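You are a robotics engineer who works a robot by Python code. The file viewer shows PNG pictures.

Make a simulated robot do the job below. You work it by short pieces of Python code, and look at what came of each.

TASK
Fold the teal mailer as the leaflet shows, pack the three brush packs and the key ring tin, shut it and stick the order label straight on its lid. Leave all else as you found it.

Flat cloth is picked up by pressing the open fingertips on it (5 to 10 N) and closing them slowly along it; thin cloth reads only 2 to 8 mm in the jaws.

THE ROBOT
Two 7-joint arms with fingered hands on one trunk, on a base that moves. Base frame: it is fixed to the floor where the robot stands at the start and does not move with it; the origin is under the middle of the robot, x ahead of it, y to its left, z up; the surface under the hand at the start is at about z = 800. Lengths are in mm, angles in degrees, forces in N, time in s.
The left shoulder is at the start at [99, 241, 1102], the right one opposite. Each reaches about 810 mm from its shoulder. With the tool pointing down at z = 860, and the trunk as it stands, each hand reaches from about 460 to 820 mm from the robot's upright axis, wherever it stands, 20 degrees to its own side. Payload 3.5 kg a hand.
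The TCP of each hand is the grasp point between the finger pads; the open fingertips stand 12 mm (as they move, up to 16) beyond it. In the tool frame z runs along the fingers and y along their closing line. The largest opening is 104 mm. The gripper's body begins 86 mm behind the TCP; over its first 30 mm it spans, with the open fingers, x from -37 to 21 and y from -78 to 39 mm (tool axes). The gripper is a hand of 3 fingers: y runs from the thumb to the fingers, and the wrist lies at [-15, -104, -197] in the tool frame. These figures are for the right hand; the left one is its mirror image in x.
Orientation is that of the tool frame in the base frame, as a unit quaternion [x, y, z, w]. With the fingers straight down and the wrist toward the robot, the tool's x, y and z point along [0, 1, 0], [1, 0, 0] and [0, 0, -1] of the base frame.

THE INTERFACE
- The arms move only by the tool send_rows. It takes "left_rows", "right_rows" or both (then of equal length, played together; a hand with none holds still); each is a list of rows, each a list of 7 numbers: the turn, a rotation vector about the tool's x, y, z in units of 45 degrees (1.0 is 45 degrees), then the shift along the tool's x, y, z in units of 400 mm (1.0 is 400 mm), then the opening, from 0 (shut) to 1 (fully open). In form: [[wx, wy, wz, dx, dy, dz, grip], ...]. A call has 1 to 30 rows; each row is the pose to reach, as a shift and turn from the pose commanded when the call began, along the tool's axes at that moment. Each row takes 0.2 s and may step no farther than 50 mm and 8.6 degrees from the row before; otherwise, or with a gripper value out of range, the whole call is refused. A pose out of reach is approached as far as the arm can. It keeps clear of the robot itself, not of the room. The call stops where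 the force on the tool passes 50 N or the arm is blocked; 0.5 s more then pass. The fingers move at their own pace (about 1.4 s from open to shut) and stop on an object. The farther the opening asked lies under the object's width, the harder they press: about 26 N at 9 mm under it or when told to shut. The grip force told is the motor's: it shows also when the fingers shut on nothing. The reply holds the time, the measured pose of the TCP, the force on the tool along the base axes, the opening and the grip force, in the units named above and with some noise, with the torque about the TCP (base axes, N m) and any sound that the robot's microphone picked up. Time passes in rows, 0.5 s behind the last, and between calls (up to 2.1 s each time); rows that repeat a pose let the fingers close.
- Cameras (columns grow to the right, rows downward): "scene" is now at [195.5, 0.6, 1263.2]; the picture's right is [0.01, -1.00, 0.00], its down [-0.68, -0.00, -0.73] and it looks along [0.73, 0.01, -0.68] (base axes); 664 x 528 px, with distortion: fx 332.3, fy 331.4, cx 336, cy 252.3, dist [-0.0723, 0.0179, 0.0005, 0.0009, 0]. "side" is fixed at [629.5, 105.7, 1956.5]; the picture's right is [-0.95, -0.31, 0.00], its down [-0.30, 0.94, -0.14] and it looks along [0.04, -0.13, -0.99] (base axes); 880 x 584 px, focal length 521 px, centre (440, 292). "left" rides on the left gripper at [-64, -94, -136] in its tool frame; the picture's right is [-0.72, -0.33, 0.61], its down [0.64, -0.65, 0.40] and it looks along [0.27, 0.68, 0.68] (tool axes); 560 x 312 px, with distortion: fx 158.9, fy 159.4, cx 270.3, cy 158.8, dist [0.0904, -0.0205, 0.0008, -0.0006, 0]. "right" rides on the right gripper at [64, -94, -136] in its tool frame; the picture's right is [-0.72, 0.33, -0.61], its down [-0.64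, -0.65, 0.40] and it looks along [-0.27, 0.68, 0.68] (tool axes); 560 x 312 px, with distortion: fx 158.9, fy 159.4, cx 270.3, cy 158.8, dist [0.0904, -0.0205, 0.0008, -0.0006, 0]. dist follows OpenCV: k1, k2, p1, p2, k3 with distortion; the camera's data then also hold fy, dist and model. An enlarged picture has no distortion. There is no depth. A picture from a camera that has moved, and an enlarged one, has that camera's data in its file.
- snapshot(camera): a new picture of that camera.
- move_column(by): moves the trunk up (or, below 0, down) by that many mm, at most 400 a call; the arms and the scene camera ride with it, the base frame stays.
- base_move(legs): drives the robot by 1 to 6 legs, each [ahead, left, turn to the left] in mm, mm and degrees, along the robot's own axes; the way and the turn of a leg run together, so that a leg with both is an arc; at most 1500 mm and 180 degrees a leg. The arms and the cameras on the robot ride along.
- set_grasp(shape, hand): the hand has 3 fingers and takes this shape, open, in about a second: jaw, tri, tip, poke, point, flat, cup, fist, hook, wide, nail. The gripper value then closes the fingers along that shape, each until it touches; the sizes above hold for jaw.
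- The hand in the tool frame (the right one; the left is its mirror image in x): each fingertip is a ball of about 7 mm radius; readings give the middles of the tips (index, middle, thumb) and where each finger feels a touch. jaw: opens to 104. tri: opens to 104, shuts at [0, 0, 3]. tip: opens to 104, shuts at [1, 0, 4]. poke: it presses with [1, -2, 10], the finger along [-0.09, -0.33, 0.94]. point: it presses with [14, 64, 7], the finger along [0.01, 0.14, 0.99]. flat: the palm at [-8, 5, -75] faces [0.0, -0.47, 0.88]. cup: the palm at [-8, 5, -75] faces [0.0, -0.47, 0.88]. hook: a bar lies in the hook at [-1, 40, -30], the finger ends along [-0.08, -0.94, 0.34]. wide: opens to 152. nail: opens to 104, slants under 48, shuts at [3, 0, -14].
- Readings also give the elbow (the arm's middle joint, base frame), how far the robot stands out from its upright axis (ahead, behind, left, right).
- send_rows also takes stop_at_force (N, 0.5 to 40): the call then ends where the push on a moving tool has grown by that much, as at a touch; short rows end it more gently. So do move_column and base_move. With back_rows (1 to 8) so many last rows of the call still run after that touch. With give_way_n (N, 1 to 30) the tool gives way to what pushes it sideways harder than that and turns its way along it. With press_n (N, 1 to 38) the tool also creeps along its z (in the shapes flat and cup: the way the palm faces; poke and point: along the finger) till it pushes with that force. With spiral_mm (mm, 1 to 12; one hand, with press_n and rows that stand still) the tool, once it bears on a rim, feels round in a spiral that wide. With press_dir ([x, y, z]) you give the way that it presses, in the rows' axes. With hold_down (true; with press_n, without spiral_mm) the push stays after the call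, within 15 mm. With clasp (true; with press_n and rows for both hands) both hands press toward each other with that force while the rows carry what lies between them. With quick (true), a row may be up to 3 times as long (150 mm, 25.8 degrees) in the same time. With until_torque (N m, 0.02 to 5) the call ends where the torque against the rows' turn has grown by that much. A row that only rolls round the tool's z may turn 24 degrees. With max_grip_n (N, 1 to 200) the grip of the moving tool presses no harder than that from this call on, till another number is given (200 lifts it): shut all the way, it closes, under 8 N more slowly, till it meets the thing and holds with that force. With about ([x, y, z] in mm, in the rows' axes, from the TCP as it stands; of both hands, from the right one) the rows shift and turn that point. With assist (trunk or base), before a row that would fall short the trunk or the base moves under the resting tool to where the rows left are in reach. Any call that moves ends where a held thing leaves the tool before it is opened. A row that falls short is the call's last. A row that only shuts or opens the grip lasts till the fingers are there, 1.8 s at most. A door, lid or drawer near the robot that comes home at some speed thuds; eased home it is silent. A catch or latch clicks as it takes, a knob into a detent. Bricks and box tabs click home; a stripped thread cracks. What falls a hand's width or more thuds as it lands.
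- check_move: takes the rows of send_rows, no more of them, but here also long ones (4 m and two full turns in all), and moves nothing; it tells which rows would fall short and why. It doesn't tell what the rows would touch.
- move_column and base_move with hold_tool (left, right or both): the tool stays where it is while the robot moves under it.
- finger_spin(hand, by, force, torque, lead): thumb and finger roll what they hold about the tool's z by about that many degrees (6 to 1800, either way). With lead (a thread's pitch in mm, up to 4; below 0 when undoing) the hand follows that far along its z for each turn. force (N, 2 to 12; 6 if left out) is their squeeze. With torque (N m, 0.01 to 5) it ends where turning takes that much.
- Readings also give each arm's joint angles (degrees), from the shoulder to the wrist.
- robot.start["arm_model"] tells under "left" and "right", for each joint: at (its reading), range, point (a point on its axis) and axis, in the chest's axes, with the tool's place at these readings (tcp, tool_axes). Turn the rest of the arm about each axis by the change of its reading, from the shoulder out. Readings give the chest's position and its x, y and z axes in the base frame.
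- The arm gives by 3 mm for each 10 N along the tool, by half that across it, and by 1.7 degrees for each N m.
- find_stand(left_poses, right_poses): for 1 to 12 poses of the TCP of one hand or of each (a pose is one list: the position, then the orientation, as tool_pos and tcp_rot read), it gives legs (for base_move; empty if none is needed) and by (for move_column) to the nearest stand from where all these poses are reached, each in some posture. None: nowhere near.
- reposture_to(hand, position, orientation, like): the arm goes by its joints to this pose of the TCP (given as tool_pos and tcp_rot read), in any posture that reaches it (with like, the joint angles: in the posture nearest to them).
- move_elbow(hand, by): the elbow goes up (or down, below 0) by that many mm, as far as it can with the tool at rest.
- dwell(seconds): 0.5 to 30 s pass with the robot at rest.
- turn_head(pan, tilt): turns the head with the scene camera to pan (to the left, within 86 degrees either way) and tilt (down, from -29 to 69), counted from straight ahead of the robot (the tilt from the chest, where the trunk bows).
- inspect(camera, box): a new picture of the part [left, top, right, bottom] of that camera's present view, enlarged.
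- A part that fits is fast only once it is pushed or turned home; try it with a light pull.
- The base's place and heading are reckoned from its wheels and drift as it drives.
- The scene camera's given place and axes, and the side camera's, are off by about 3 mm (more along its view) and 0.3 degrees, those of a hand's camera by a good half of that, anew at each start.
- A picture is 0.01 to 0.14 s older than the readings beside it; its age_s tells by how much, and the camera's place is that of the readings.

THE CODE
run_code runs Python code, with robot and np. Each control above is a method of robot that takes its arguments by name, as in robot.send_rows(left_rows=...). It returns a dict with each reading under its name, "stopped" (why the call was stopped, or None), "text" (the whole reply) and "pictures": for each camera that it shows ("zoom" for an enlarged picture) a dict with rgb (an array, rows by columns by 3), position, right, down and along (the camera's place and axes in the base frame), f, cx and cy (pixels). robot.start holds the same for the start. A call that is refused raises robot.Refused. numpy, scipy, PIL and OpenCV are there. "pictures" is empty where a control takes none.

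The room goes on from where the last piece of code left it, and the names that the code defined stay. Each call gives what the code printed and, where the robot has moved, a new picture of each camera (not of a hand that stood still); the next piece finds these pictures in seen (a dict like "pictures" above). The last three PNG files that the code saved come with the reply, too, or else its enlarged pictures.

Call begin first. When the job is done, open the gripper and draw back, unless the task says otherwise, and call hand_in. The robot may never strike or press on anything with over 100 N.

Request:
begin()

```text
The code runs in /workdir/runs/start0.
t: 0.0
left_tool_pos: [471.8, 56.9, 1187.8]
left_tcp_rot: [0.707, 0.707, 0.0, 0.0]
left_wrist_force: [-0.1, -0.4, 0.3]
left_ft_torque: [0.0, 0.0, -0.02]
left_gripper_width: 103.7
left_grasp_force: 0.1
left_shape: jaw
left_fingertips: [[-5.6, 57.5, 3.2], [11.0, 58.6, 3.5], [-0.4, -58.4, 1.6]]
left_joint angles: [127.8, 18.1, -62.1, 97.8, 81.1, -115.2, 75.0]
left_elbow: [361.4, 310.4, 1238.3]
right_tool_pos: [482.4, -305.3, 1023.9]
right_tcp_rot: [0.707, 0.707, -0.001, -0.001]
right_wrist_force: [0.5, 0.7, -0.7]
right_ft_torque: [0.03, 0.03, 0.01]
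right_gripper_width: 103.6
right_grasp_force: 0.0
right_shape: jaw
right_fingertips: [[5.9, 57.9, 3.5], [-11.7, 60.1, 3.7], [0.6, -58.2, 2.1]]
right_joint angles: [66.6, 51.4, -15.2, 126.6, 61.6, -115.0, 41.2]
right_elbow: [271.3, -473.6, 1008.6]
trunk travel left (down, up): [-200.0, 554.0]
robot x, y, heading: [-1.5, 2.0, -0.3]
stands out: [558.0, 240.0, 378.0, 549.0]
chest position: [79.2, 0.4, 1107.1]
chest axes: [[0.9752, 0.0, -0.2213], [0.0, 1.0, 0.0], [0.2213, 0.0, 0.9752]]
head pan, tilt: [0.4, 43.0]
at 0 s; pictures: scene, right, left, side
```

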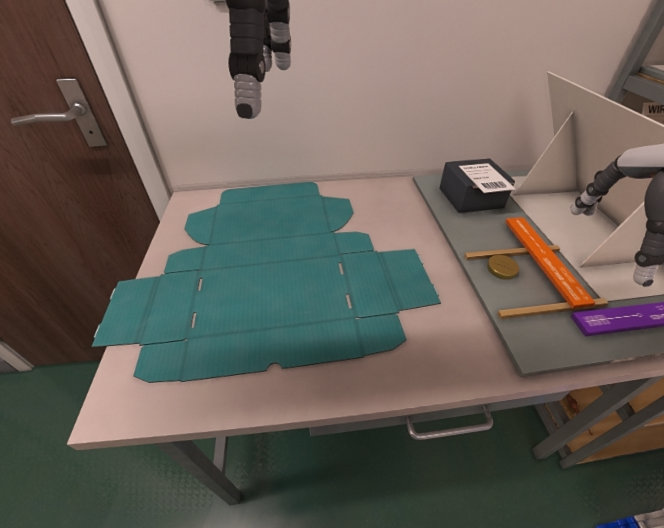

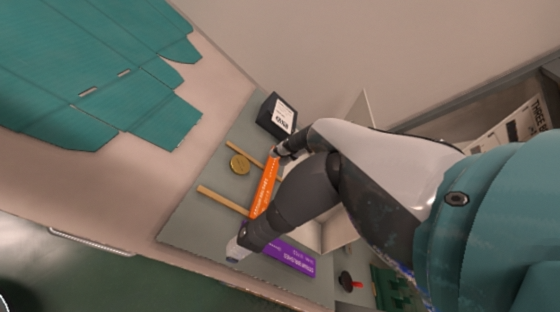

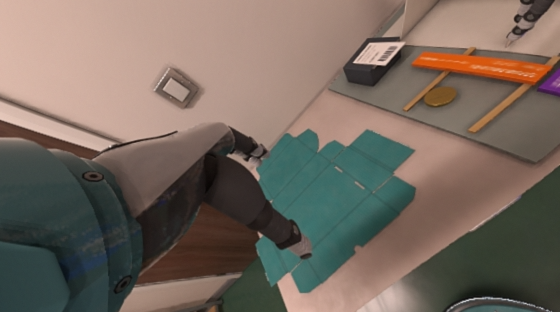

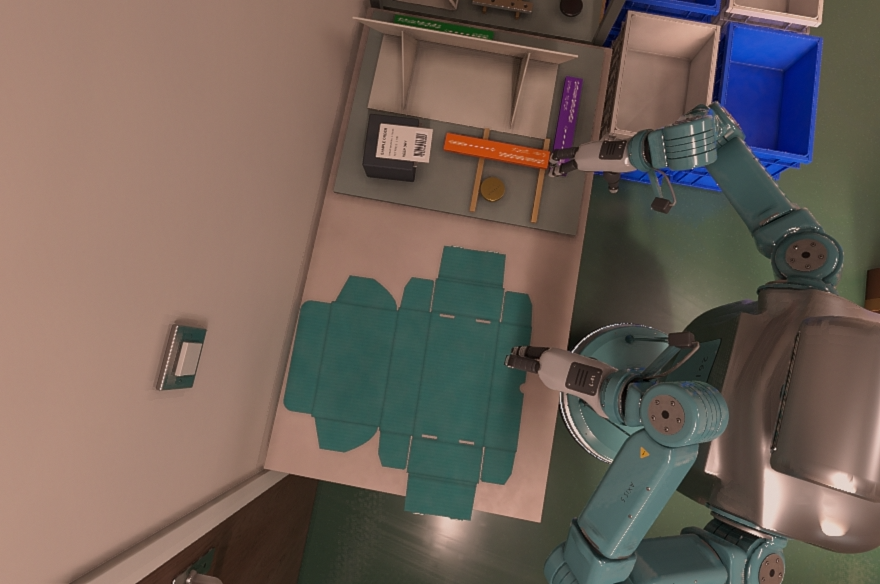

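```python
import numpy as np, cv2, json
from PIL import Image
print(robot.start.keys())
print(robot.start['arm_model'])
r=robot.inspect(camera='side', box=[330,0,640,240])
Image.fromarray(r['pictures']['zoom']['rgb']).save('a.png')
print(r['pictures']['zoom']['rgb'].shape)
r=robot.turn_head(pan=-45,tilt=30)
print(r['text'])
```

```text
dict_keys(['stopped', 'text', 't', 'left_tool_pos', 'left_tcp_rot', 'left_wrist_force', 'left_ft_torque', 'left_gripper_width', 'left_grasp_force', 'left_shape', 'left_fingertips', 'left_joint angles', 'left_elbow', 'right_tool_pos', 'right_tcp_rot', 'right_wrist_force', 'right_ft_torque', 'right_gripper_width', 'right_grasp_force', 'right_shape', 'right_fingertips', 'right_joint angles', 'right_elbow', 'trunk travel left (down, up)', 'robot x, y, heading', 'stands out', 'chest position', 'chest axes', 'head pan, tilt', 'pictures', 'arm_model'])
{'left': {'at': [127.78, 18.07, -62.07, 97.84, 81.06, -115.17, 74.98], 'range': [[-66.0, 170.0], [-23.0, 147.0], [-147.0, 147.0], [2.0, 144.0], [-164.0, 164.0], [-115.0, 115.0], [-172.0, 172.0]], 'point': [[20.0, 173.5, 0.0], [20.0, 240.5, 0.0], [88.0, 268.6, 52.7], [244.6, 309.9, 191.1], [250.4, 237.5, 250.2], [217.7, 72.0, 336.1], [259.7, 72.1, 300.6]], 'axis': [[0.0, -1.0, 0.0], [-0.6127, 0.0, 0.7903], [-0.7514, -0.3101, -0.5825], [0.6561, -0.4453, -0.6093], [0.1723, 0.8744, -0.4536], [-0.6239, -0.2595, -0.7372], [-0.7632, -0.0008, 0.6462]], 'slides': [False, False, False, False, False, False, False], 'tcp': [363.1, 57.1, 166.8], 'tool_axes': [[-0.0008, 1.0, 0.0002], [0.9754, 0.0008, 0.2206], [0.2206, 0.0004, -0.9754]]}, 'right': {'at': [66.56, 51.39, -15.17, 126.6, 61.64, -115.01, 41.17], 'range': [[-66.0, 170.0], [-23.0, 147.0], [-147.0, 147.0], [2.0, 144.0], [-164.0, 164.0], [-115.0, 115.0],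 [-172.0, 172.0]], 'point': [[20.0, -173.5, 0.0], [20.0, -240.5, 0.0], [71.8, -311.2, -22.5], [209.1, -471.5, -51.8], [242.6, -433.6, 27.0], [264.8, -320.5, 177.2], [306.8, -320.6, 141.7]], 'axis': [[0.0, -1.0, 0.0], [-0.3978, 0.0, -0.9175], [0.5724, -0.7815, -0.2482], [-0.5878, -0.6022, 0.5402], [0.1176, 0.597, 0.7936], [0.4251, -0.7525, 0.5031], [0.7636, -0.0003, -0.6457]], 'slides': [False, False, False, False, False, False, False], 'tcp': [410.3, -305.5, 8.0], 'tool_axes': [[-0.0001, 1.0, -0.0005], [0.9752, 0.0002, 0.2213], [0.2213, -0.0004, -0.9752]]}}
(584, 880, 3)
t: 1.5
left_tool_pos: [471.8, 56.9, 1187.8]
left_tcp_rot: [0.707, 0.707, 0.0, 0.0]
left_wrist_force: [0.0, 0.7, 0.3]
left_ft_torque: [0.01, -0.01, -0.01]
left_gripper_width: 103.7
left_grasp_force: 0.1
left_shape: jaw
left_fingertips: [[-5.6, 57.5, 3.2], [11.0, 58.6, 3.5], [-0.4, -58.4, 1.6]]
left_joint angles: [127.8, 18.1, -62.1, 97.8, 81.1, -115.2, 75.0]
left_elbow: [361.4, 310.4, 1238.3]
right_tool_pos: [482.4, -305.3, 1023.9]
right_tcp_rot: [0.707, 0.707, -0.001, -0.001]
right_wrist_force: [-0.9, -0.1, -0.6]
right_ft_torque: [-0.03, 0.05, 0.01]
right_gripper_width: 103.6
right_grasp_force: 0.1
right_shape: jaw
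right_fingertips: [[5.9, 57.9, 3.5], [-11.7, 60.1, 3.7], [0.6, -58.2, 2.1]]
right_joint angles: [66.6, 51.4, -15.2, 126.6, 61.6, -115.0, 41.2]
right_elbow: [271.3, -473.6, 1008.6]
trunk travel left (down, up): [-200.0, 554.0]
robot x, y, heading: [-1.5, 2.0, -0.3]
stands out: [558.0, 240.0, 378.0, 549.0]
chest position: [79.2, 0.4, 1107.1]
chest axes: [[0.9752, 0.0, -0.2213], [0.0, 1.0, 0.0], [0.2213, 0.0, 0.9752]]
head pan, tilt: [-45.0, 29.9]
at 2 s; pictures: scene, side, a.png
```

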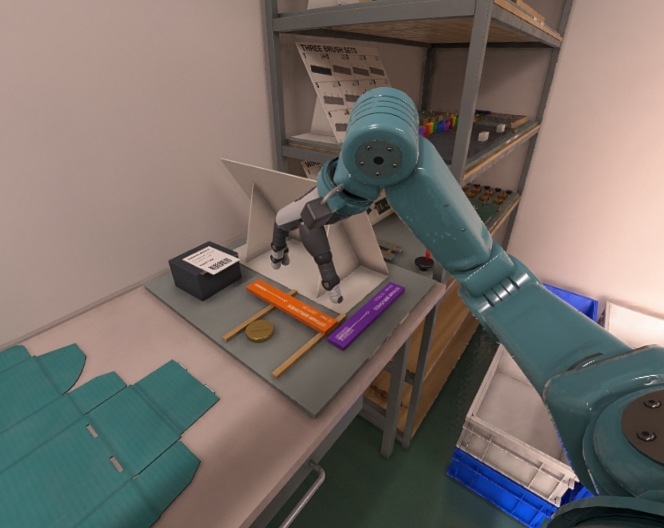

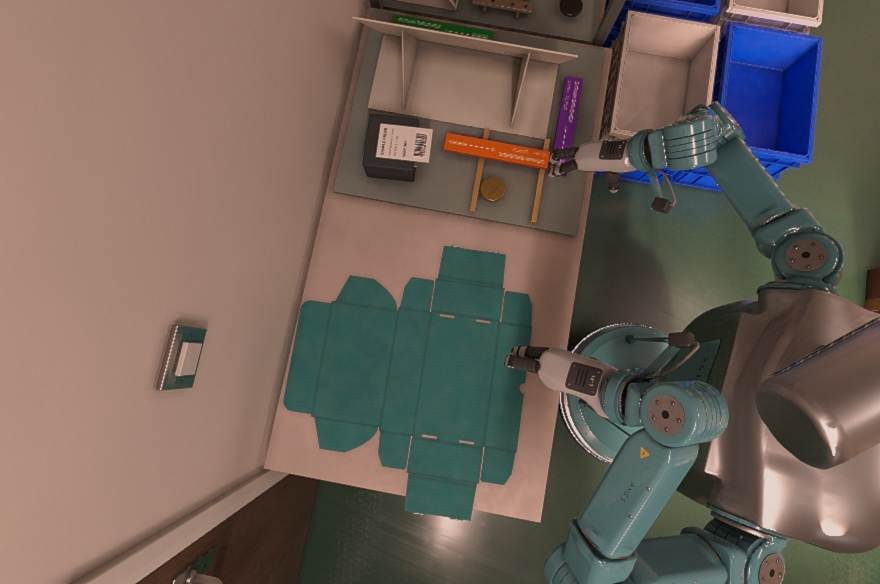

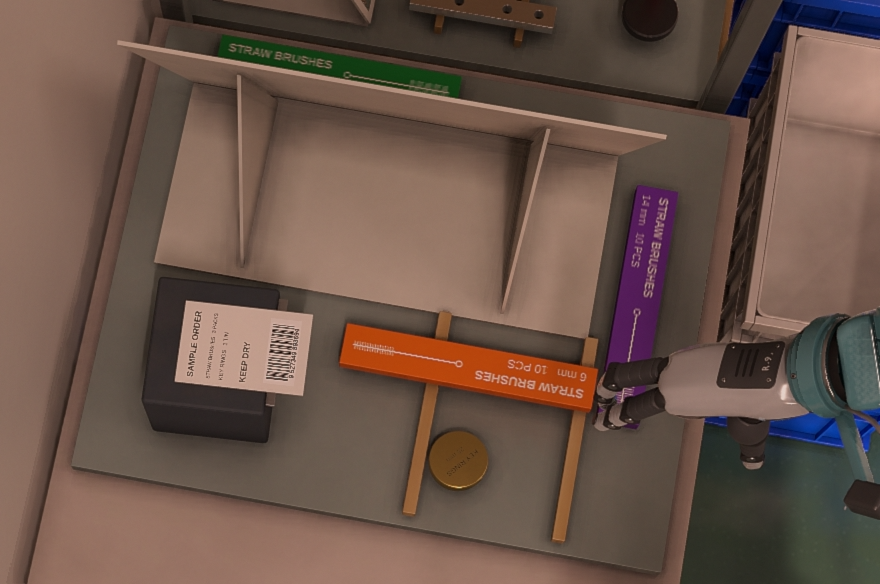

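```python
from scipy.spatial.transform import Rotation as Rot
last=r
def save(p,name):
    Image.fromarray(p['rgb']).save(name)
def zoom(cam,box,name):
    r=robot.inspect(camera=cam,box=[int(b) for b in box])
    p=r['pictures']['zoom']; save(p,name); return p
z1=zoom('scene',[280,30,420,150],'a.png')
z2=zoom('scene',[280,140,420,260],'b.png')
print({k:(v if k!='rgb' else v.shape) for k,v in z1.items()})
print({k:(v if k!='rgb' else v.shape) for k,v in seen['scene'].items()})
```

```text
{'position': array([ 176.6,  -64. , 1283. ]), 'right': array([-0.7073, -0.7069,  0.    ]), 'down': array([-0.3526,  0.3528, -0.8667]), 'along': array([ 0.6127, -0.613 , -0.4988]), 'f': 1363.3, 'cx': 272.9, 'cy': 947.5, 'age_s': 0.045, 'rgb': (524, 664, 3)}
{'position': array([ 176.6,  -64. , 1283. ]), 'right': array([-0.7073, -0.7069,  0.    ]), 'down': array([-0.3526,  0.3528, -0.8667]), 'along': array([ 0.6127, -0.613 , -0.4988]), 'f': 332.3, 'cx': 336.0, 'cy': 252.3, 'fy': 331.4, 'dist': array([-0.0723,  0.0179,  0.0005,  0.0009,  0.    ]), 'model': 'radial', 'age_s': 0.045, 'rgb': (528, 664, 3)}
at 2 s; pictures: a.png, b.png
```

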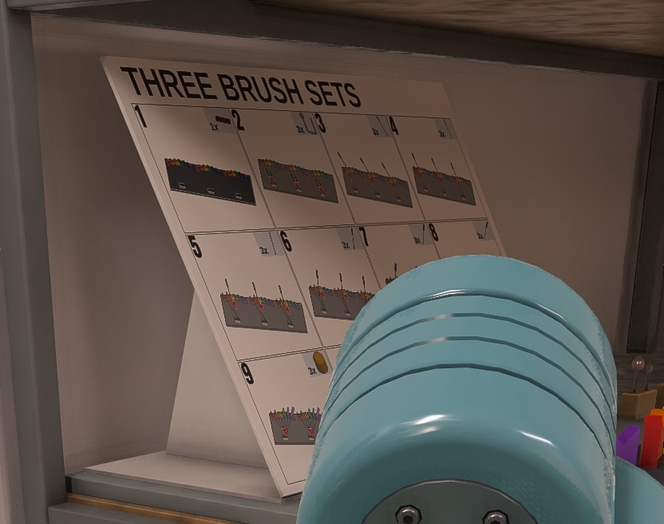

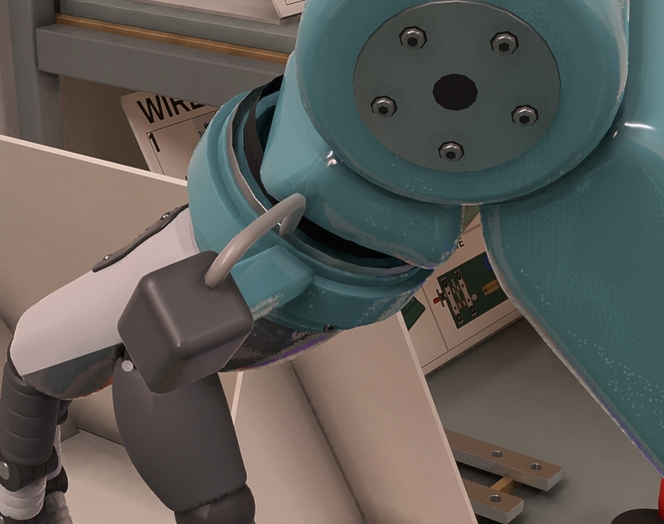

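```python
def ray(p,u,v):
    if 'dist' in p and p.get('dist') is not None:
        K=np.array([[p['f'],0,p['cx']],[0,p.get('fy',p['f']),p['cy']],[0,0,1.]])
        xy=cv2.undistortPointsIter(np.array([[[u,v]]],float),K,np.array(p['dist'],float),None,None,(cv2.TERM_CRITERIA_COUNT|cv2.TERM_CRITERIA_EPS,50,1e-9))[0,0]
    else:
        xy=np.array([(u-p['cx'])/p['f'],(v-p['cy'])/p.get('fy',p['f'])])
    d=xy[0]*np.array(p['right'])+xy[1]*np.array(p['down'])+np.array(p['along'])
    return np.array(p['position'],float), d/np.linalg.norm(d)
def onz(p,u,v,z):
    o,d=ray(p,u,v); return o+d*(z-o[2])/d[2]
def tri(*obs):
    A=np.zeros((3,3));b=np.zeros(3);rs=[]
    for p,u,v in obs:
        o,d=ray(p,u,v);M=np.eye(3)-np.outer(d,d);A+=M;b+=M@o;rs.append((o,M))
    x=np.linalg.solve(A,b)
    return x,[round(float(np.linalg.norm(M@(x-o))),1) for o,M in rs]
def proj(p,X):
    X=np.atleast_2d(np.array(X,float))-np.array(p['position'])
    c=np.stack([X@np.array(p['right']),X@np.array(p['down']),X@np.array(p['along'])],1)
    x=c[:,0]/c[:,2];y=c[:,1]/c[:,2]
    if 'dist' in p and p.get('dist') is not None:
        k1,k2,p1,p2,k3=p['dist'];r2=x*x+y*y;s=1+k1*r2+k2*r2**2+k3*r2**3
        x,y=x*s+2*p1*x*y+p2*(r2+2*x*x),y*s+p1*(r2+2*y*y)+2*p2*x*y
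    return np.stack([p['f']*x+p['cx'],p.get('fy',p['f'])*y+p['cy']],1)
np.set_printoptions(precision=1,suppress=True,linewidth=160)
S0=robot.start['pictures']
sc=S0['scene'];sd=S0['side'];sc2=seen['scene']
print('table near-left',tri((sc,68,444),(sd,541,521)))
print('table far-left',tri((sc,172,192),(sd,265,467)))
print('mat near-left',tri((sc,522,374),(sd,576,235),(sc2,314,415)))
print('mat far-left',tri((sc,414,177),(sd,335,192),(sc2,146,286)))
print('stand top far',tri((sc,548,72),(sd,353,18),(sc2,221,159)))
print('tin',tri((sc,503,264),(sd,492,188),(sc2,260,329)))
print('mailer R flap corners',tri((sc,440,303),(sd,505,254),(sc2,219,398)),tri((sc,415,249),(sd,444,246),(sc2,172,360)))
print('stand near bottom', onz(sc2,388,273,805), 'top near', onz(sd,577,57,1000))
```

```text
table near-left (array([323.8, 351.3, 797.5]), [3.9, 3.9])
table far-left (array([918.6, 427.2, 801.6]), [4.5, 4.5])
mat near-left (array([ 425.2, -269. ,  804.6]), [4.2, 1.3, 4.9])
mat far-left (array([ 979.3, -198.2,  807.7]), [4.4, 1.0, 3.6])
stand top far (array([ 976.8, -453.2, 1076.3]), [4.5, 1.8, 2.9])
tin (array([ 639.4, -312.4,  818.3]), [3.8, 0.6, 4.2])
mailer R flap corners (array([ 565.6, -178.7,  796. ]), [3.5, 2.0, 5.2]) (array([ 703. , -154.4,  799.3]), [5.1, 1.1, 5.9])
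stand near bottom [ 591.3 -670.5  805. ] top near [ 556.9 -556.1 1000. ]
at 2 s; pictures: none, as the robot has not moved
```

```python
ST={'r':r}
def rd(): return ST['r']
def keep(r):
    if 'left_tool_pos' in r: ST['r']=r
    return r
def pose(h):
    r=rd(); return np.array(r[h+'_tool_pos'],float), Rot.from_quat(r[h+'_tcp_rot'])
def brief(r,hands=('left','right')):
    s='t=%.1f stop=%s'%(r['t'],r['stopped'])
    for h in hands:
        R=Rot.from_quat(r[h+'_tcp_rot']).as_matrix()
        s+='\n %s p=%s F=%s w=%.1f gf=%.1f y=%s z=%s j=%s'%(h,np.array(r[h+'_tool_pos']),np.array(r[h+'_wrist_force']),r[h+'_gripper_width'],r[h+'_grasp_force'],np.round(R[:,1],2).tolist(),np.round(R[:,2],2).tolist(),np.round(r[h+'_joint angles']).astype(int).tolist())
    known=('t:','left_','right_','trunk travel','robot x','stands out','chest ','head pan')
    ex=[l for l in r['text'].split('\n') if not l.startswith(known)]
    if ex: s+='\n  '+' | '.join(ex)
    print(s)
GR={'left':1.0,'right':1.0}
def mkrow(p0,R0,p,R,g):
    w=(R0.inv()*R).as_rotvec(degrees=True)/45
    d=R0.inv().apply(np.array(p,float)-p0)/400
    return [float(x) for x in list(w)+list(d)+[g]]
def interp(p0,R0,g0,wps,step=40,astep=7.5):
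    # wps: list of (p,R,g[,n])
    out=[];pp,RR,gg=p0,R0,g0
    for w in wps:
        p,R,g=w[:3]
        p=pp if p is None else np.array(p,float); R=RR if R is None else R; g=gg if g is None else g
        rv=(RR.inv()*R).as_rotvec()
        n=max(1,int(np.ceil(np.linalg.norm(p-pp)/step)),int(np.ceil(np.degrees(np.linalg.norm(rv))/astep)))
        if len(w)>3: n=max(n,w[3])
        for i in range(1,n+1):
            out.append((pp+(p-pp)*i/n,RR*Rot.from_rotvec(rv*i/n),g))
        pp,RR,gg=p,R,g
    return out
RD=Rot.from_quat([0.70711,0.70711,0,0])
def Rz(a): return Rot.from_euler('z',a,degrees=True)
def Rax(ax,a): ax=np.array(ax,float); return Rot.from_rotvec(ax/np.linalg.norm(ax)*np.radians(a))
def chk(h,wps):
    p0,R0=pose(h)
    rows=[mkrow(p0,R0,w[0],w[1],GR[h]) for w in wps]
    r=robot.check_move(**{h+'_rows':rows}); print(r['text']); return r
def go(h,wps,step=40,astep=7.5,quiet=False,**kw):
    p0,R0=pose(h)
    path=interp(p0,R0,GR[h],wps,step,astep)
    while path:
        ch,path=path[:30],path[30:]
        r=keep(robot.send_rows(**{h+'_rows':[mkrow(p0,R0,*c) for c in ch]},**kw))
        GR[h]=ch[-1][2]
        if r['stopped']: break
        p0,R0=ch[-1][0],ch[-1][1]
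    if not quiet: brief(r,(h,))
    return r
chk('right',[([330,-330,1000],RD)])
chk('right',[([480,-200,1100],RD)])
r=go('right',[([470,-150,1050],RD,None)])
```

```text
right hand would fall short: row 1 (row 1: joint 4 at its end (1 is at the shoulder); short by 65.0 mm and 0.0 degrees; the last pose is in reach with the trunk moved by -100.0 mm; with assist the robot looks for a place from which the rows are in reach)
right fingertips at the last pose, as now bent (base frame): [[387.0, -324.0, 996.0], [388.0, -341.0, 995.0], [270.0, -330.0, 997.0]]
every row is in reach
right fingertips at the last pose, as now bent (base frame): [[537.0, -194.0, 1096.0], [538.0, -211.0, 1095.0], [420.0, -200.0, 1097.0]]
t=2.8 stop=None
 right p=[ 468.4 -150.  1049.3] F=[ 0.4 -0.1  0.6] w=103.6 gf=0.0 y=[1.0, -0.0, -0.0] z=[-0.0, -0.0, -1.0] j=[100, 37, -53, 127, 69, -115, 74]
  right joints allow a turn about the tool's z of: [130.0, -220.0]
at 3 s; pictures: scene, right, side
```

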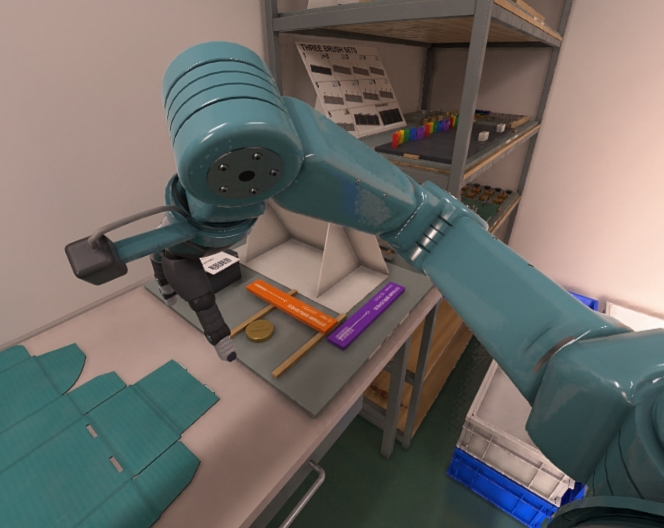

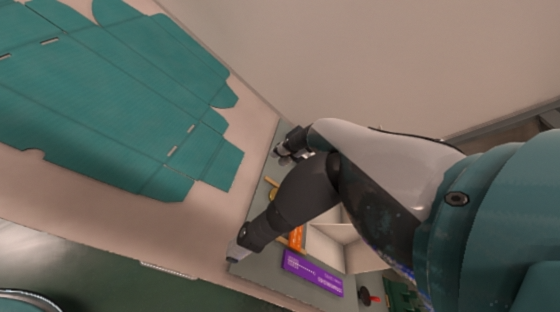

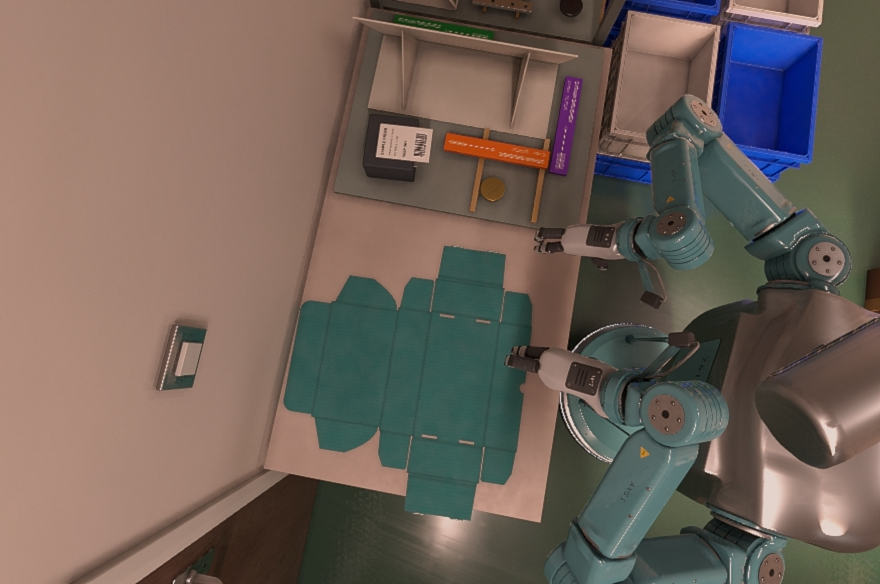

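```python
sc3=seen['scene']; sd=seen['side']
z1=zoom('scene',[340,180,520,330],'a.png')
z2=zoom('side',[500,0,680,120],'b.png')
print('table right-near',onz(sd,611,48,800), onz(sc3,447,287,800))
print('mat right-near',onz(sd,604,47,805))
print('purple',onz(sd,565,77,825),onz(sd,582,79,825),onz(sd,566,175,825),onz(sd,550,173,825))
print('green',onz(sd,395,14,825),onz(sd,494,32,825))
print('white crate',onz(sd,629,12,400),onz(sd,600,152,400))
```

```text
table right-near [ 470.2 -742.   800. ] [ 452.3 -729.1  800. ]
mat right-near [ 487.5 -735.7  805. ]
purple [ 556.6 -620.   825. ] [ 517.5 -627.4  825. ] [ 489.1 -391.1  825. ] [ 524.9 -384.5  825. ]
green [ 985.3 -650.9  825. ] [ 747.7 -678.5  825. ]
white crate [  392.5 -1176.5   400. ] [ 355.3 -682.9  400. ]
at 3 s; pictures: a.png, b.png
```

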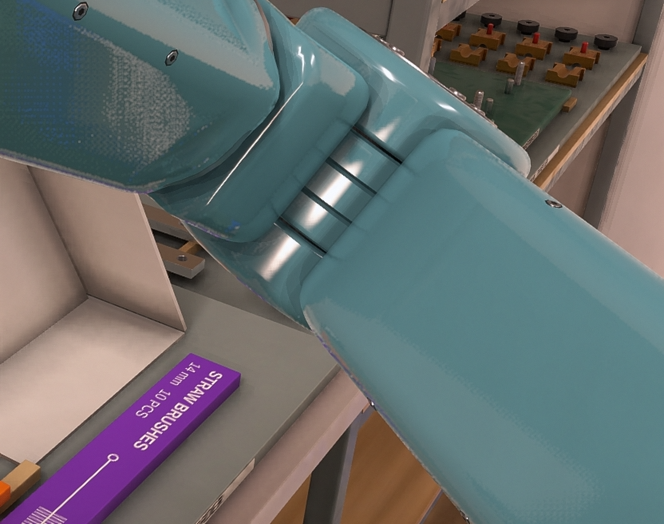

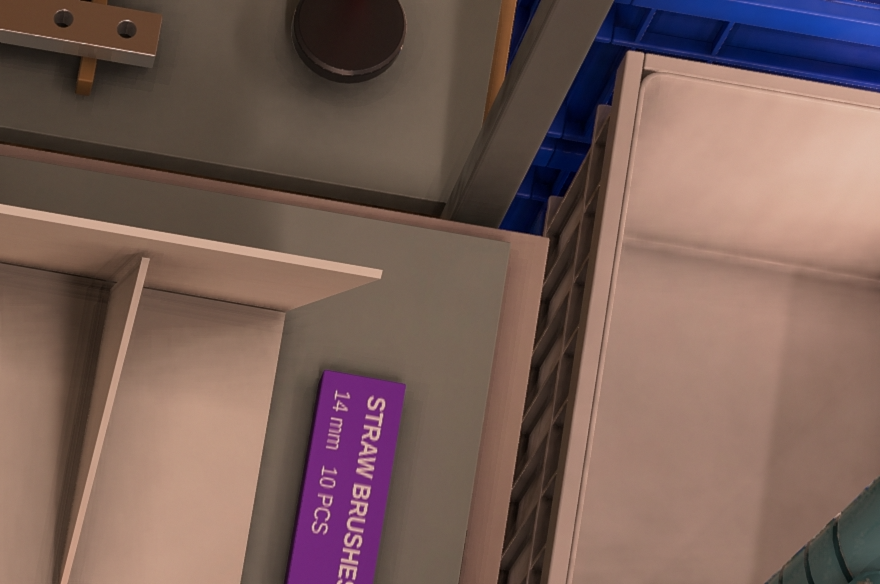

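```python
print(onz(sd,558.3,64.1,805), onz(sd,577.7,56.3,1076))
print('post',tri((sd,598,42),(sc2,447,272)), onz(sd,591,44,790), onz(sd,602,47,790))
for p,yaw in [([380,-700,1130],20),([370,-800,1130],20),([370,-860,1130],20),([370,-800,1130],45),([370,-800,1100],0)]:
    print(p,yaw); chk('right',[([400,-500,1130],RD),(p,Rz(yaw)*RD)])
```

```text
[ 579.6 -659.7  805. ] [ 561.8 -505.2 1076. ]
post (array([ 491.7, -765.2,  800.7]), [18.6, 18.6]) [ 517.8 -744.6  790. ] [ 490.3 -745.2  790. ]
[380, -700, 1130] 20
right hand would fall short: row 2 (row 2: the arm is stretched; short by 7.0 mm and 1.0 degrees; the last pose is in reach with the trunk moved by 50.0 mm; with assist the robot looks for a place from which the rows are in reach)
right fingertips at the last pose, as now bent (base frame): [[434.0, -675.0, 1125.0], [440.0, -691.0, 1124.0], [326.0, -721.0, 1126.0]]
[370, -800, 1130] 20
right hand would fall short: row 2 (row 2: the arm is stretched; short by 95.0 mm and 7.0 degrees; no clear posture reaches the last pose from here; it does with the base 0.0 mm ahead and -200.0 to the left; with assist the robot looks for a place from which the rows are in reach)
right fingertips at the last pose, as now bent (base frame): [[424.0, -775.0, 1125.0], [430.0, -791.0, 1124.0], [316.0, -821.0, 1125.0]]
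[370, -860, 1130] 20
right hand would fall short: row 2 (row 2: the arm is stretched; short by 152.0 mm and 9.0 degrees; no clear posture reaches the last pose from here; it does with the base 0.0 mm ahead and -200.0 to the left and the trunk moved by 150.0; with assist the robot looks for a place from which the rows are in reach)
right fingertips at the last pose, as now bent (base frame): [[424.0, -835.0, 1125.0], [431.0, -851.0, 1124.0], [316.0, -881.0, 1125.0]]
[370, -800, 1130] 45
right hand would fall short: row 2 (row 2: joint 6 at its end (1 is at the shoulder); short by 123.0 mm and 18.0 degrees; no clear posture reaches the last pose from here; it does with the base 0.0 mm ahead and -200.0 to the left; with assist the robot looks for a place from which the rows are in reach)
right fingertips at the last pose, as now bent (base frame): [[408.0, -755.0, 1125.0], [421.0, -767.0, 1124.0], [330.0, -842.0, 1125.0]]
[370, -800, 1100] 0
right hand would fall short: row 2 (row 2: the arm is stretched; short by 55.0 mm and 0.0 degrees; no clear posture reaches the last pose from here; it does with the base 0.0 mm ahead and -100.0 to the left; it does with the tool turned by [-21.0, -21.0, 0.0] degrees about the base axes; with assist the robot looks for a place from which the rows are in reach)
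right fingertips at the last pose, as now bent (base frame): [[429.0, -794.0, 1095.0], [430.0, -811.0, 1094.0], [312.0, -801.0, 1095.0]]
at 3 s; pictures: scene, side
```

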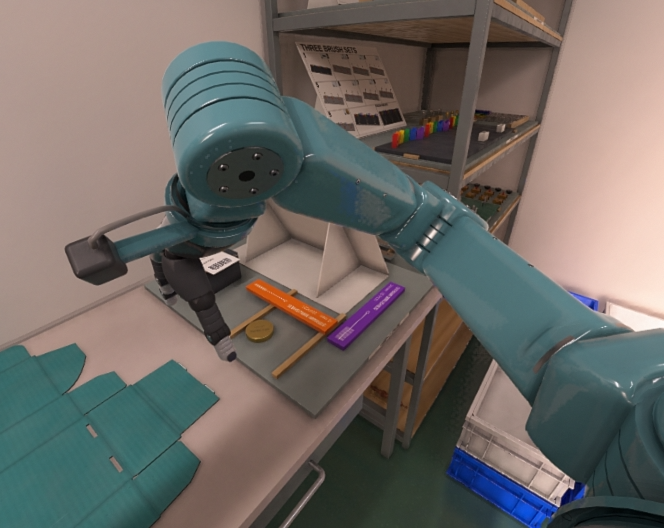

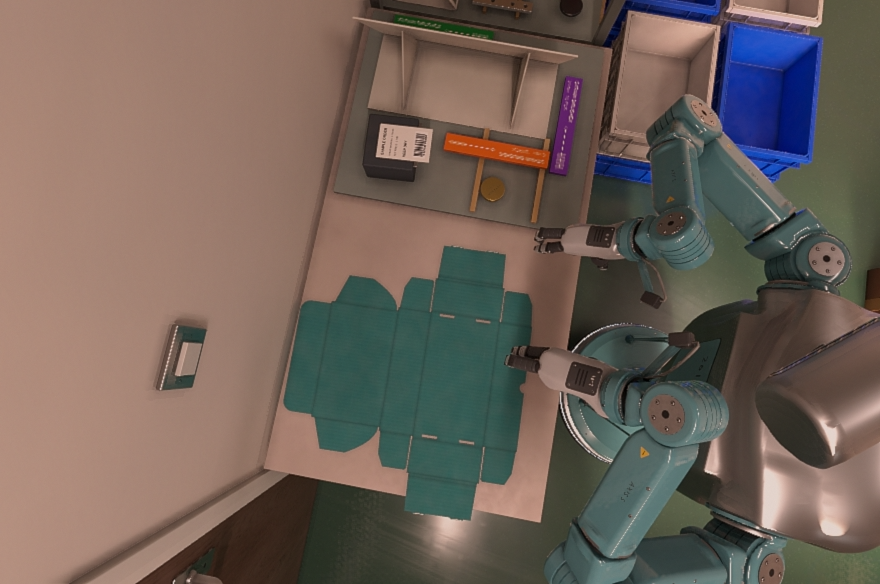

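```python
print('blue bottom',onz(sc2,447,472,0),onz(sc2,525,527,0))
print('white top',tri((sc2,500,345),(sd,629,12)), tri((sc2,466,418),(sd,600,152)))
for z in (0,200,300,400):
    print(z,'blue2',onz(sd,713,157,z),onz(sd,812,165,z),onz(sd,822,38,z),'base',onz(sd,560,390,z),onz(sd,620,323,z))
r=keep(robot.turn_head(pan=-80,tilt=65))
save(robot.snapshot(camera='scene')['pictures']['scene'],'a.png')
r=keep(robot.turn_head(pan=0,tilt=69))
```

```text
blue bottom [ 324.4 -785.3    0. ] [  51.5 -805.9    0. ]
white top (array([  382.2, -1272.1,   262.6]), [16.4, 16.4]) (array([ 332.7, -723.9,  372.7]), [28.9, 28.9])
0 blue2 [ -144.8 -1002.1     0. ] [ -523.2 -1089.3     0. ] [ -448.1 -1635.      0. ] base [180.6  51.9   0. ] [  34.  -255.9    0. ]
200 blue2 [ -65.6 -888.9  200. ] [-405.4 -967.1  200. ] [ -337.9 -1457.    200. ] base [226.5  57.4 200. ] [  94.8 -219.   200. ]
300 blue2 [ -26.  -832.2  300. ] [-346.5 -906.   300. ] [ -282.9 -1368.1   300. ] base [249.5  60.2 300. ] [ 125.3 -200.5  300. ]
400 blue2 [  13.5 -775.6  400. ] [-287.6 -845.   400. ] [ -227.8 -1279.1   400. ] base [272.4  62.9 400. ] [ 155.7 -182.   400. ]
at 6 s; pictures: scene, side, a.png
```

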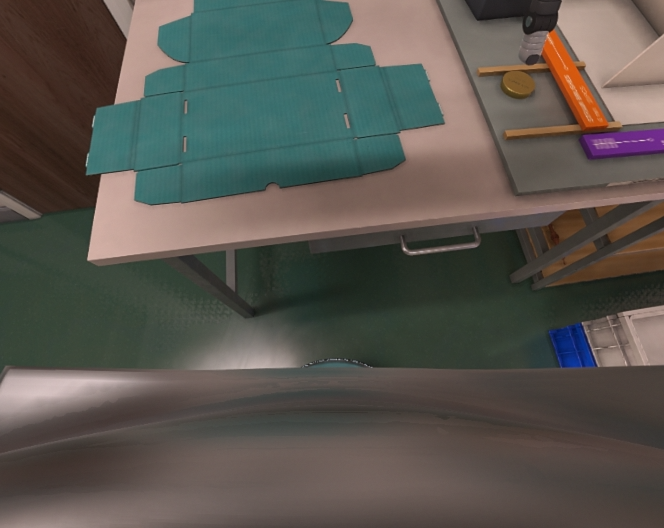

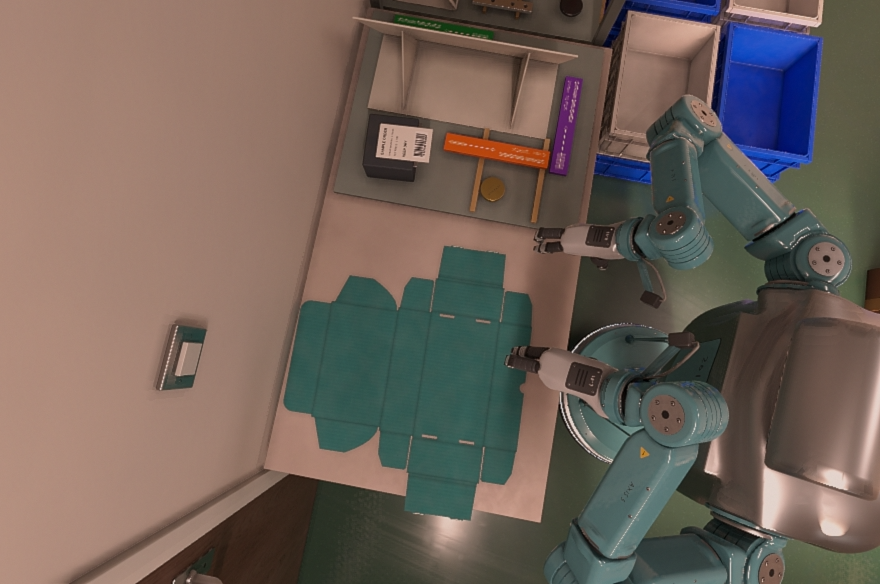

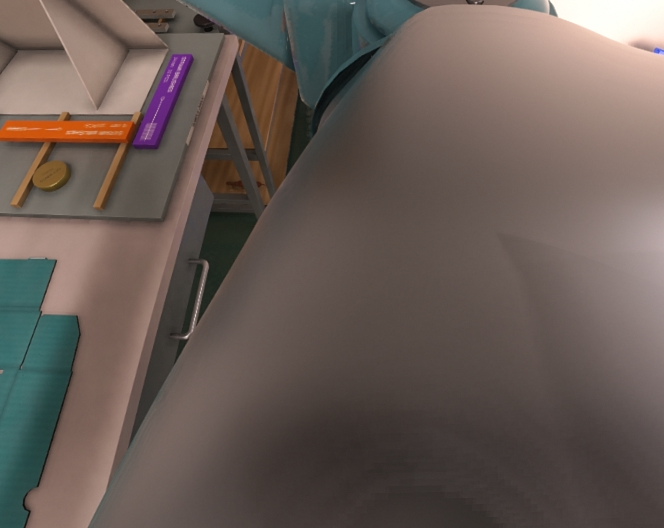

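```python
r=keep(robot.turn_head(pan=-25,tilt=35))
r=keep(robot.move_column(by=130)); brief(r)
r=keep(robot.base_move(legs=[[-60,-380,0]])); brief(r); print(r['robot x, y, heading'], r['chest position'], r['chest axes'])
for p,yaw in [([370,-800,1130],20),([370,-860,1130],20),([370,-800,1130],40),([390,-780,1100],30)]:
    print(p,yaw); chk('right',[(p,Rz(yaw)*RD)])
```

```text
t=9.7 stop=None
 left p=[ 471.6   57.6 1316.8] F=[-0.5  0.8  0. ] w=103.7 gf=0.0 y=[1.0, 0.0, -0.0] z=[-0.0, 0.0, -1.0] j=[116, 15, -60, 90, 72, -115, 67]
 right p=[ 469.4 -149.9 1177.8] F=[0.9 0.5 0.5] w=103.6 gf=0.1 y=[1.0, -0.0, -0.0] z=[-0.0, -0.0, -1.0] j=[87, 33, -49, 118, 60, -115, 64]
t=12.6 stop=None
 left p=[ 414.5 -331.2 1318.7] F=[-0.1 -0.5  0.1] w=103.7 gf=0.1 y=[1.0, -0.0, -0.0] z=[-0.0, 0.0, -1.0] j=[116, 15, -60, 90, 72, -115, 67]
 right p=[ 413.5 -538.7 1178.5] F=[ 0.2  0.  -0.2] w=103.6 gf=0.0 y=[1.0, -0.0, -0.0] z=[-0.0, -0.0, -1.0] j=[87, 33, -49, 118, 60, -115, 64]
[-55.4, -389.0, -0.3] [-19.2, -385.8, 1236.4] [[0.9945, -0.0034, -0.1048], [0.0034, 1.0, -0.0003], [0.1048, -0.0001, 0.9945]]
[370, -800, 1130] 20
every row is in reach
right fingertips at the last pose, as now bent (base frame): [[422.0, -774.0, 1127.0], [428.0, -790.0, 1126.0], [314.0, -820.0, 1128.0]]
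[370, -860, 1130] 20
every row is in reach
right fingertips at the last pose, as now bent (base frame): [[422.0, -834.0, 1127.0], [428.0, -850.0, 1126.0], [314.0, -880.0, 1128.0]]
[370, -800, 1130] 40
every row is in reach
right fingertips at the last pose, as now bent (base frame): [[410.0, -758.0, 1127.0], [421.0, -770.0, 1126.0], [324.0, -837.0, 1128.0]]
[390, -780, 1100] 30
every row is in reach
right fingertips at the last pose, as now bent (base frame): [[436.0, -745.0, 1097.0], [446.0, -759.0, 1096.0], [338.0, -809.0, 1098.0]]
at 13 s; pictures: scene, right, left, side
```

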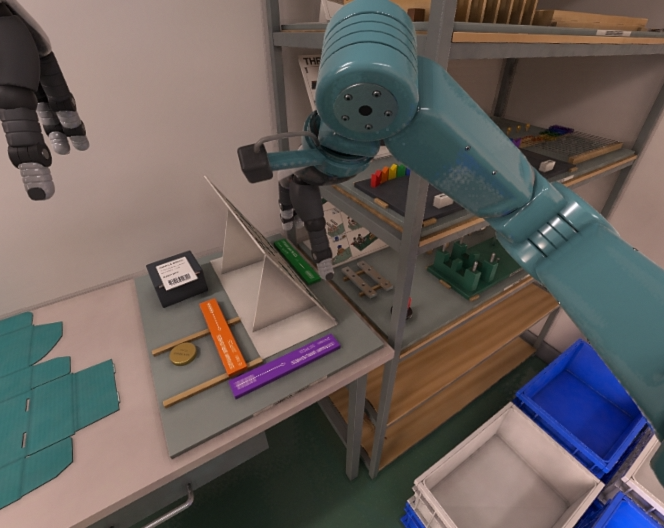

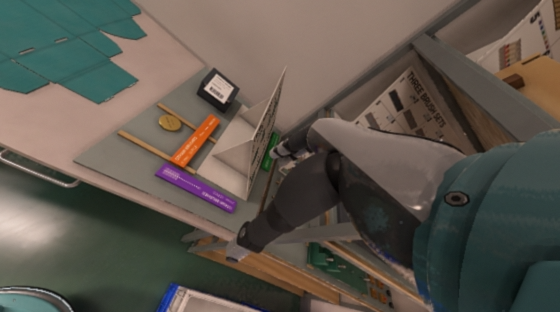

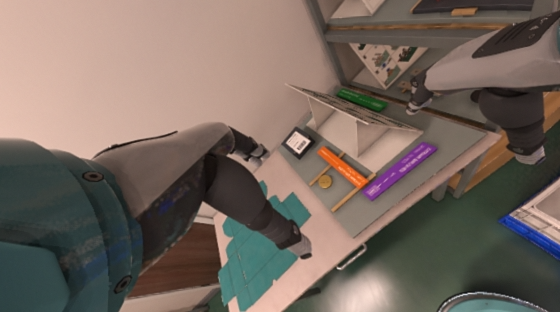

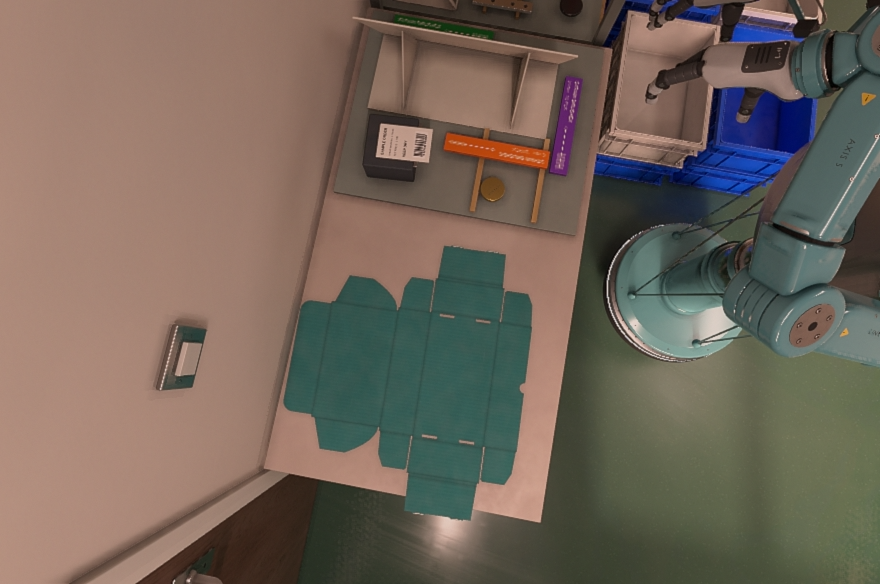

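```python
z0=zoom('side',[270,230,570,540],'m.png')
r=go('right',[([370,-580,1170],RD,None),([365,-830,1130],Rz(30)*RD,None)])
```

```text
t=14.9 stop=None
 right p=[ 365.8 -829.9 1128.6] F=[0.2 0.4 0.1] w=103.6 gf=0.1 y=[0.87, 0.5, 0.01] z=[0.01, 0.0, -1.0] j=[74, 92, -51, 105, 106, -70, -17]
  right joints allow a turn about the tool's z of: [90.0, -70.0]
at 15 s; pictures: scene, right, side, m.png
```

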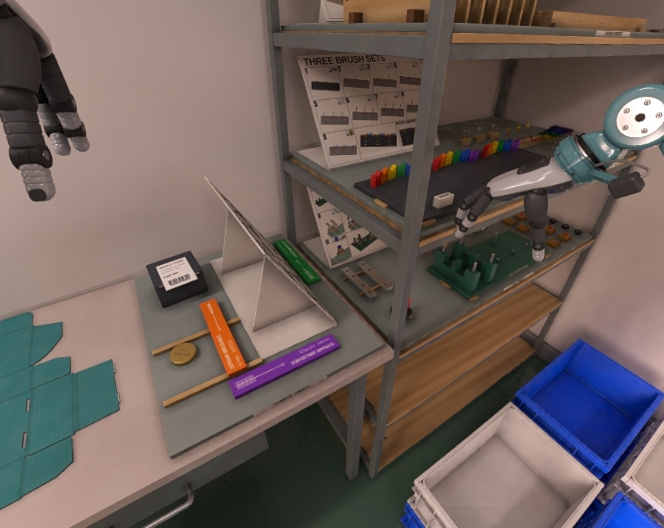

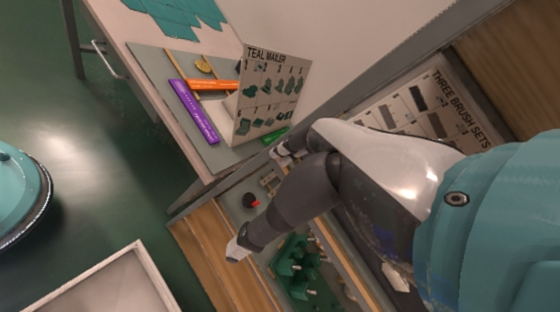

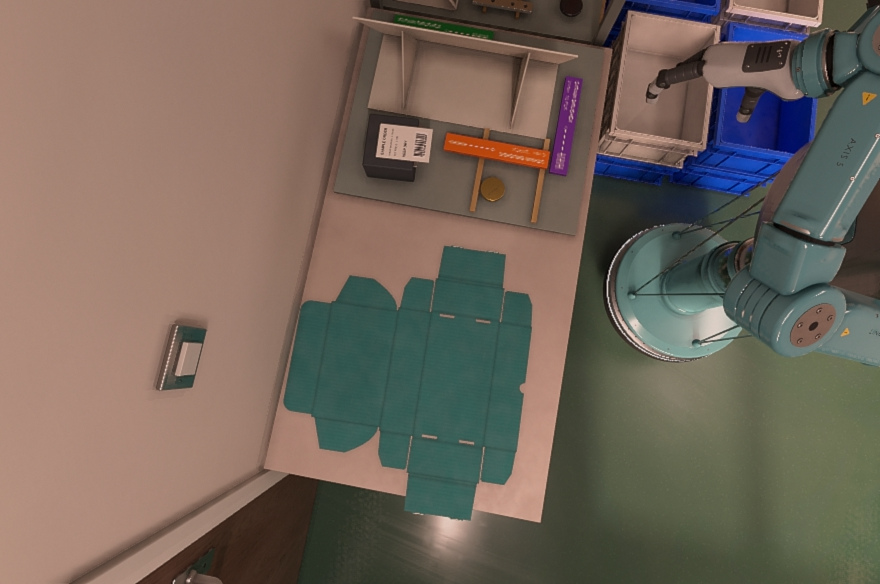

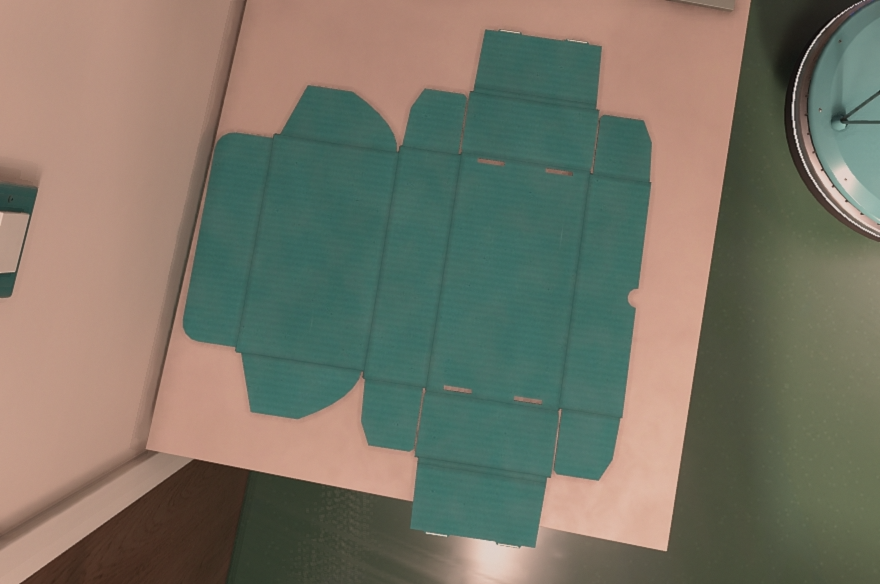

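```python
z1=zoom('right',[222,40,322,100],'a.png')
z2=zoom('right',[216,92,316,152],'b.png')
def rectify(p,O,ex,ey,W,H,s=3):
    u,v=np.meshgrid(np.arange(int(W*s))/s,np.arange(int(H*s))/s)
    X=np.array(O)+u.reshape(-1,1)*np.array(ex)+v.reshape(-1,1)*np.array(ey)
    uv=proj(p,X).reshape(u.shape+(2,)).astype(np.float32)
    im=cv2.remap(p['rgb'],uv[...,0],uv[...,1],cv2.INTER_CUBIC)
    m=(uv[...,0]>1)&(uv[...,1]>1)&(uv[...,0]<p['rgb'].shape[1]-2)&(uv[...,1]<p['rgb'].shape[0]-2)
    return im,m
TL=np.array([561.8,-505.2,1076]);TR=np.array([976.8,-453.2,1076]);BL=np.array([579.6,-659.7,805])
ex=(TR-TL)/np.linalg.norm(TR-TL);ey=(BL-TL)/np.linalg.norm(BL-TL)
def leaf(zs,name,s=3):
    out=None
    for z in zs:
        im,m=rectify(z,TL-20*ex-20*ey,ex,ey,460,350,s)
        if out is None: out=np.zeros_like(im)
        out[m]=im[m]
    out=np.clip(out.astype(float)*1.6,0,255).astype(np.uint8)
    Image.fromarray(out).save(name)
leaf([z1,z2],'c.png')
```

```text
at 15 s; pictures: a.png, b.png, c.png
```

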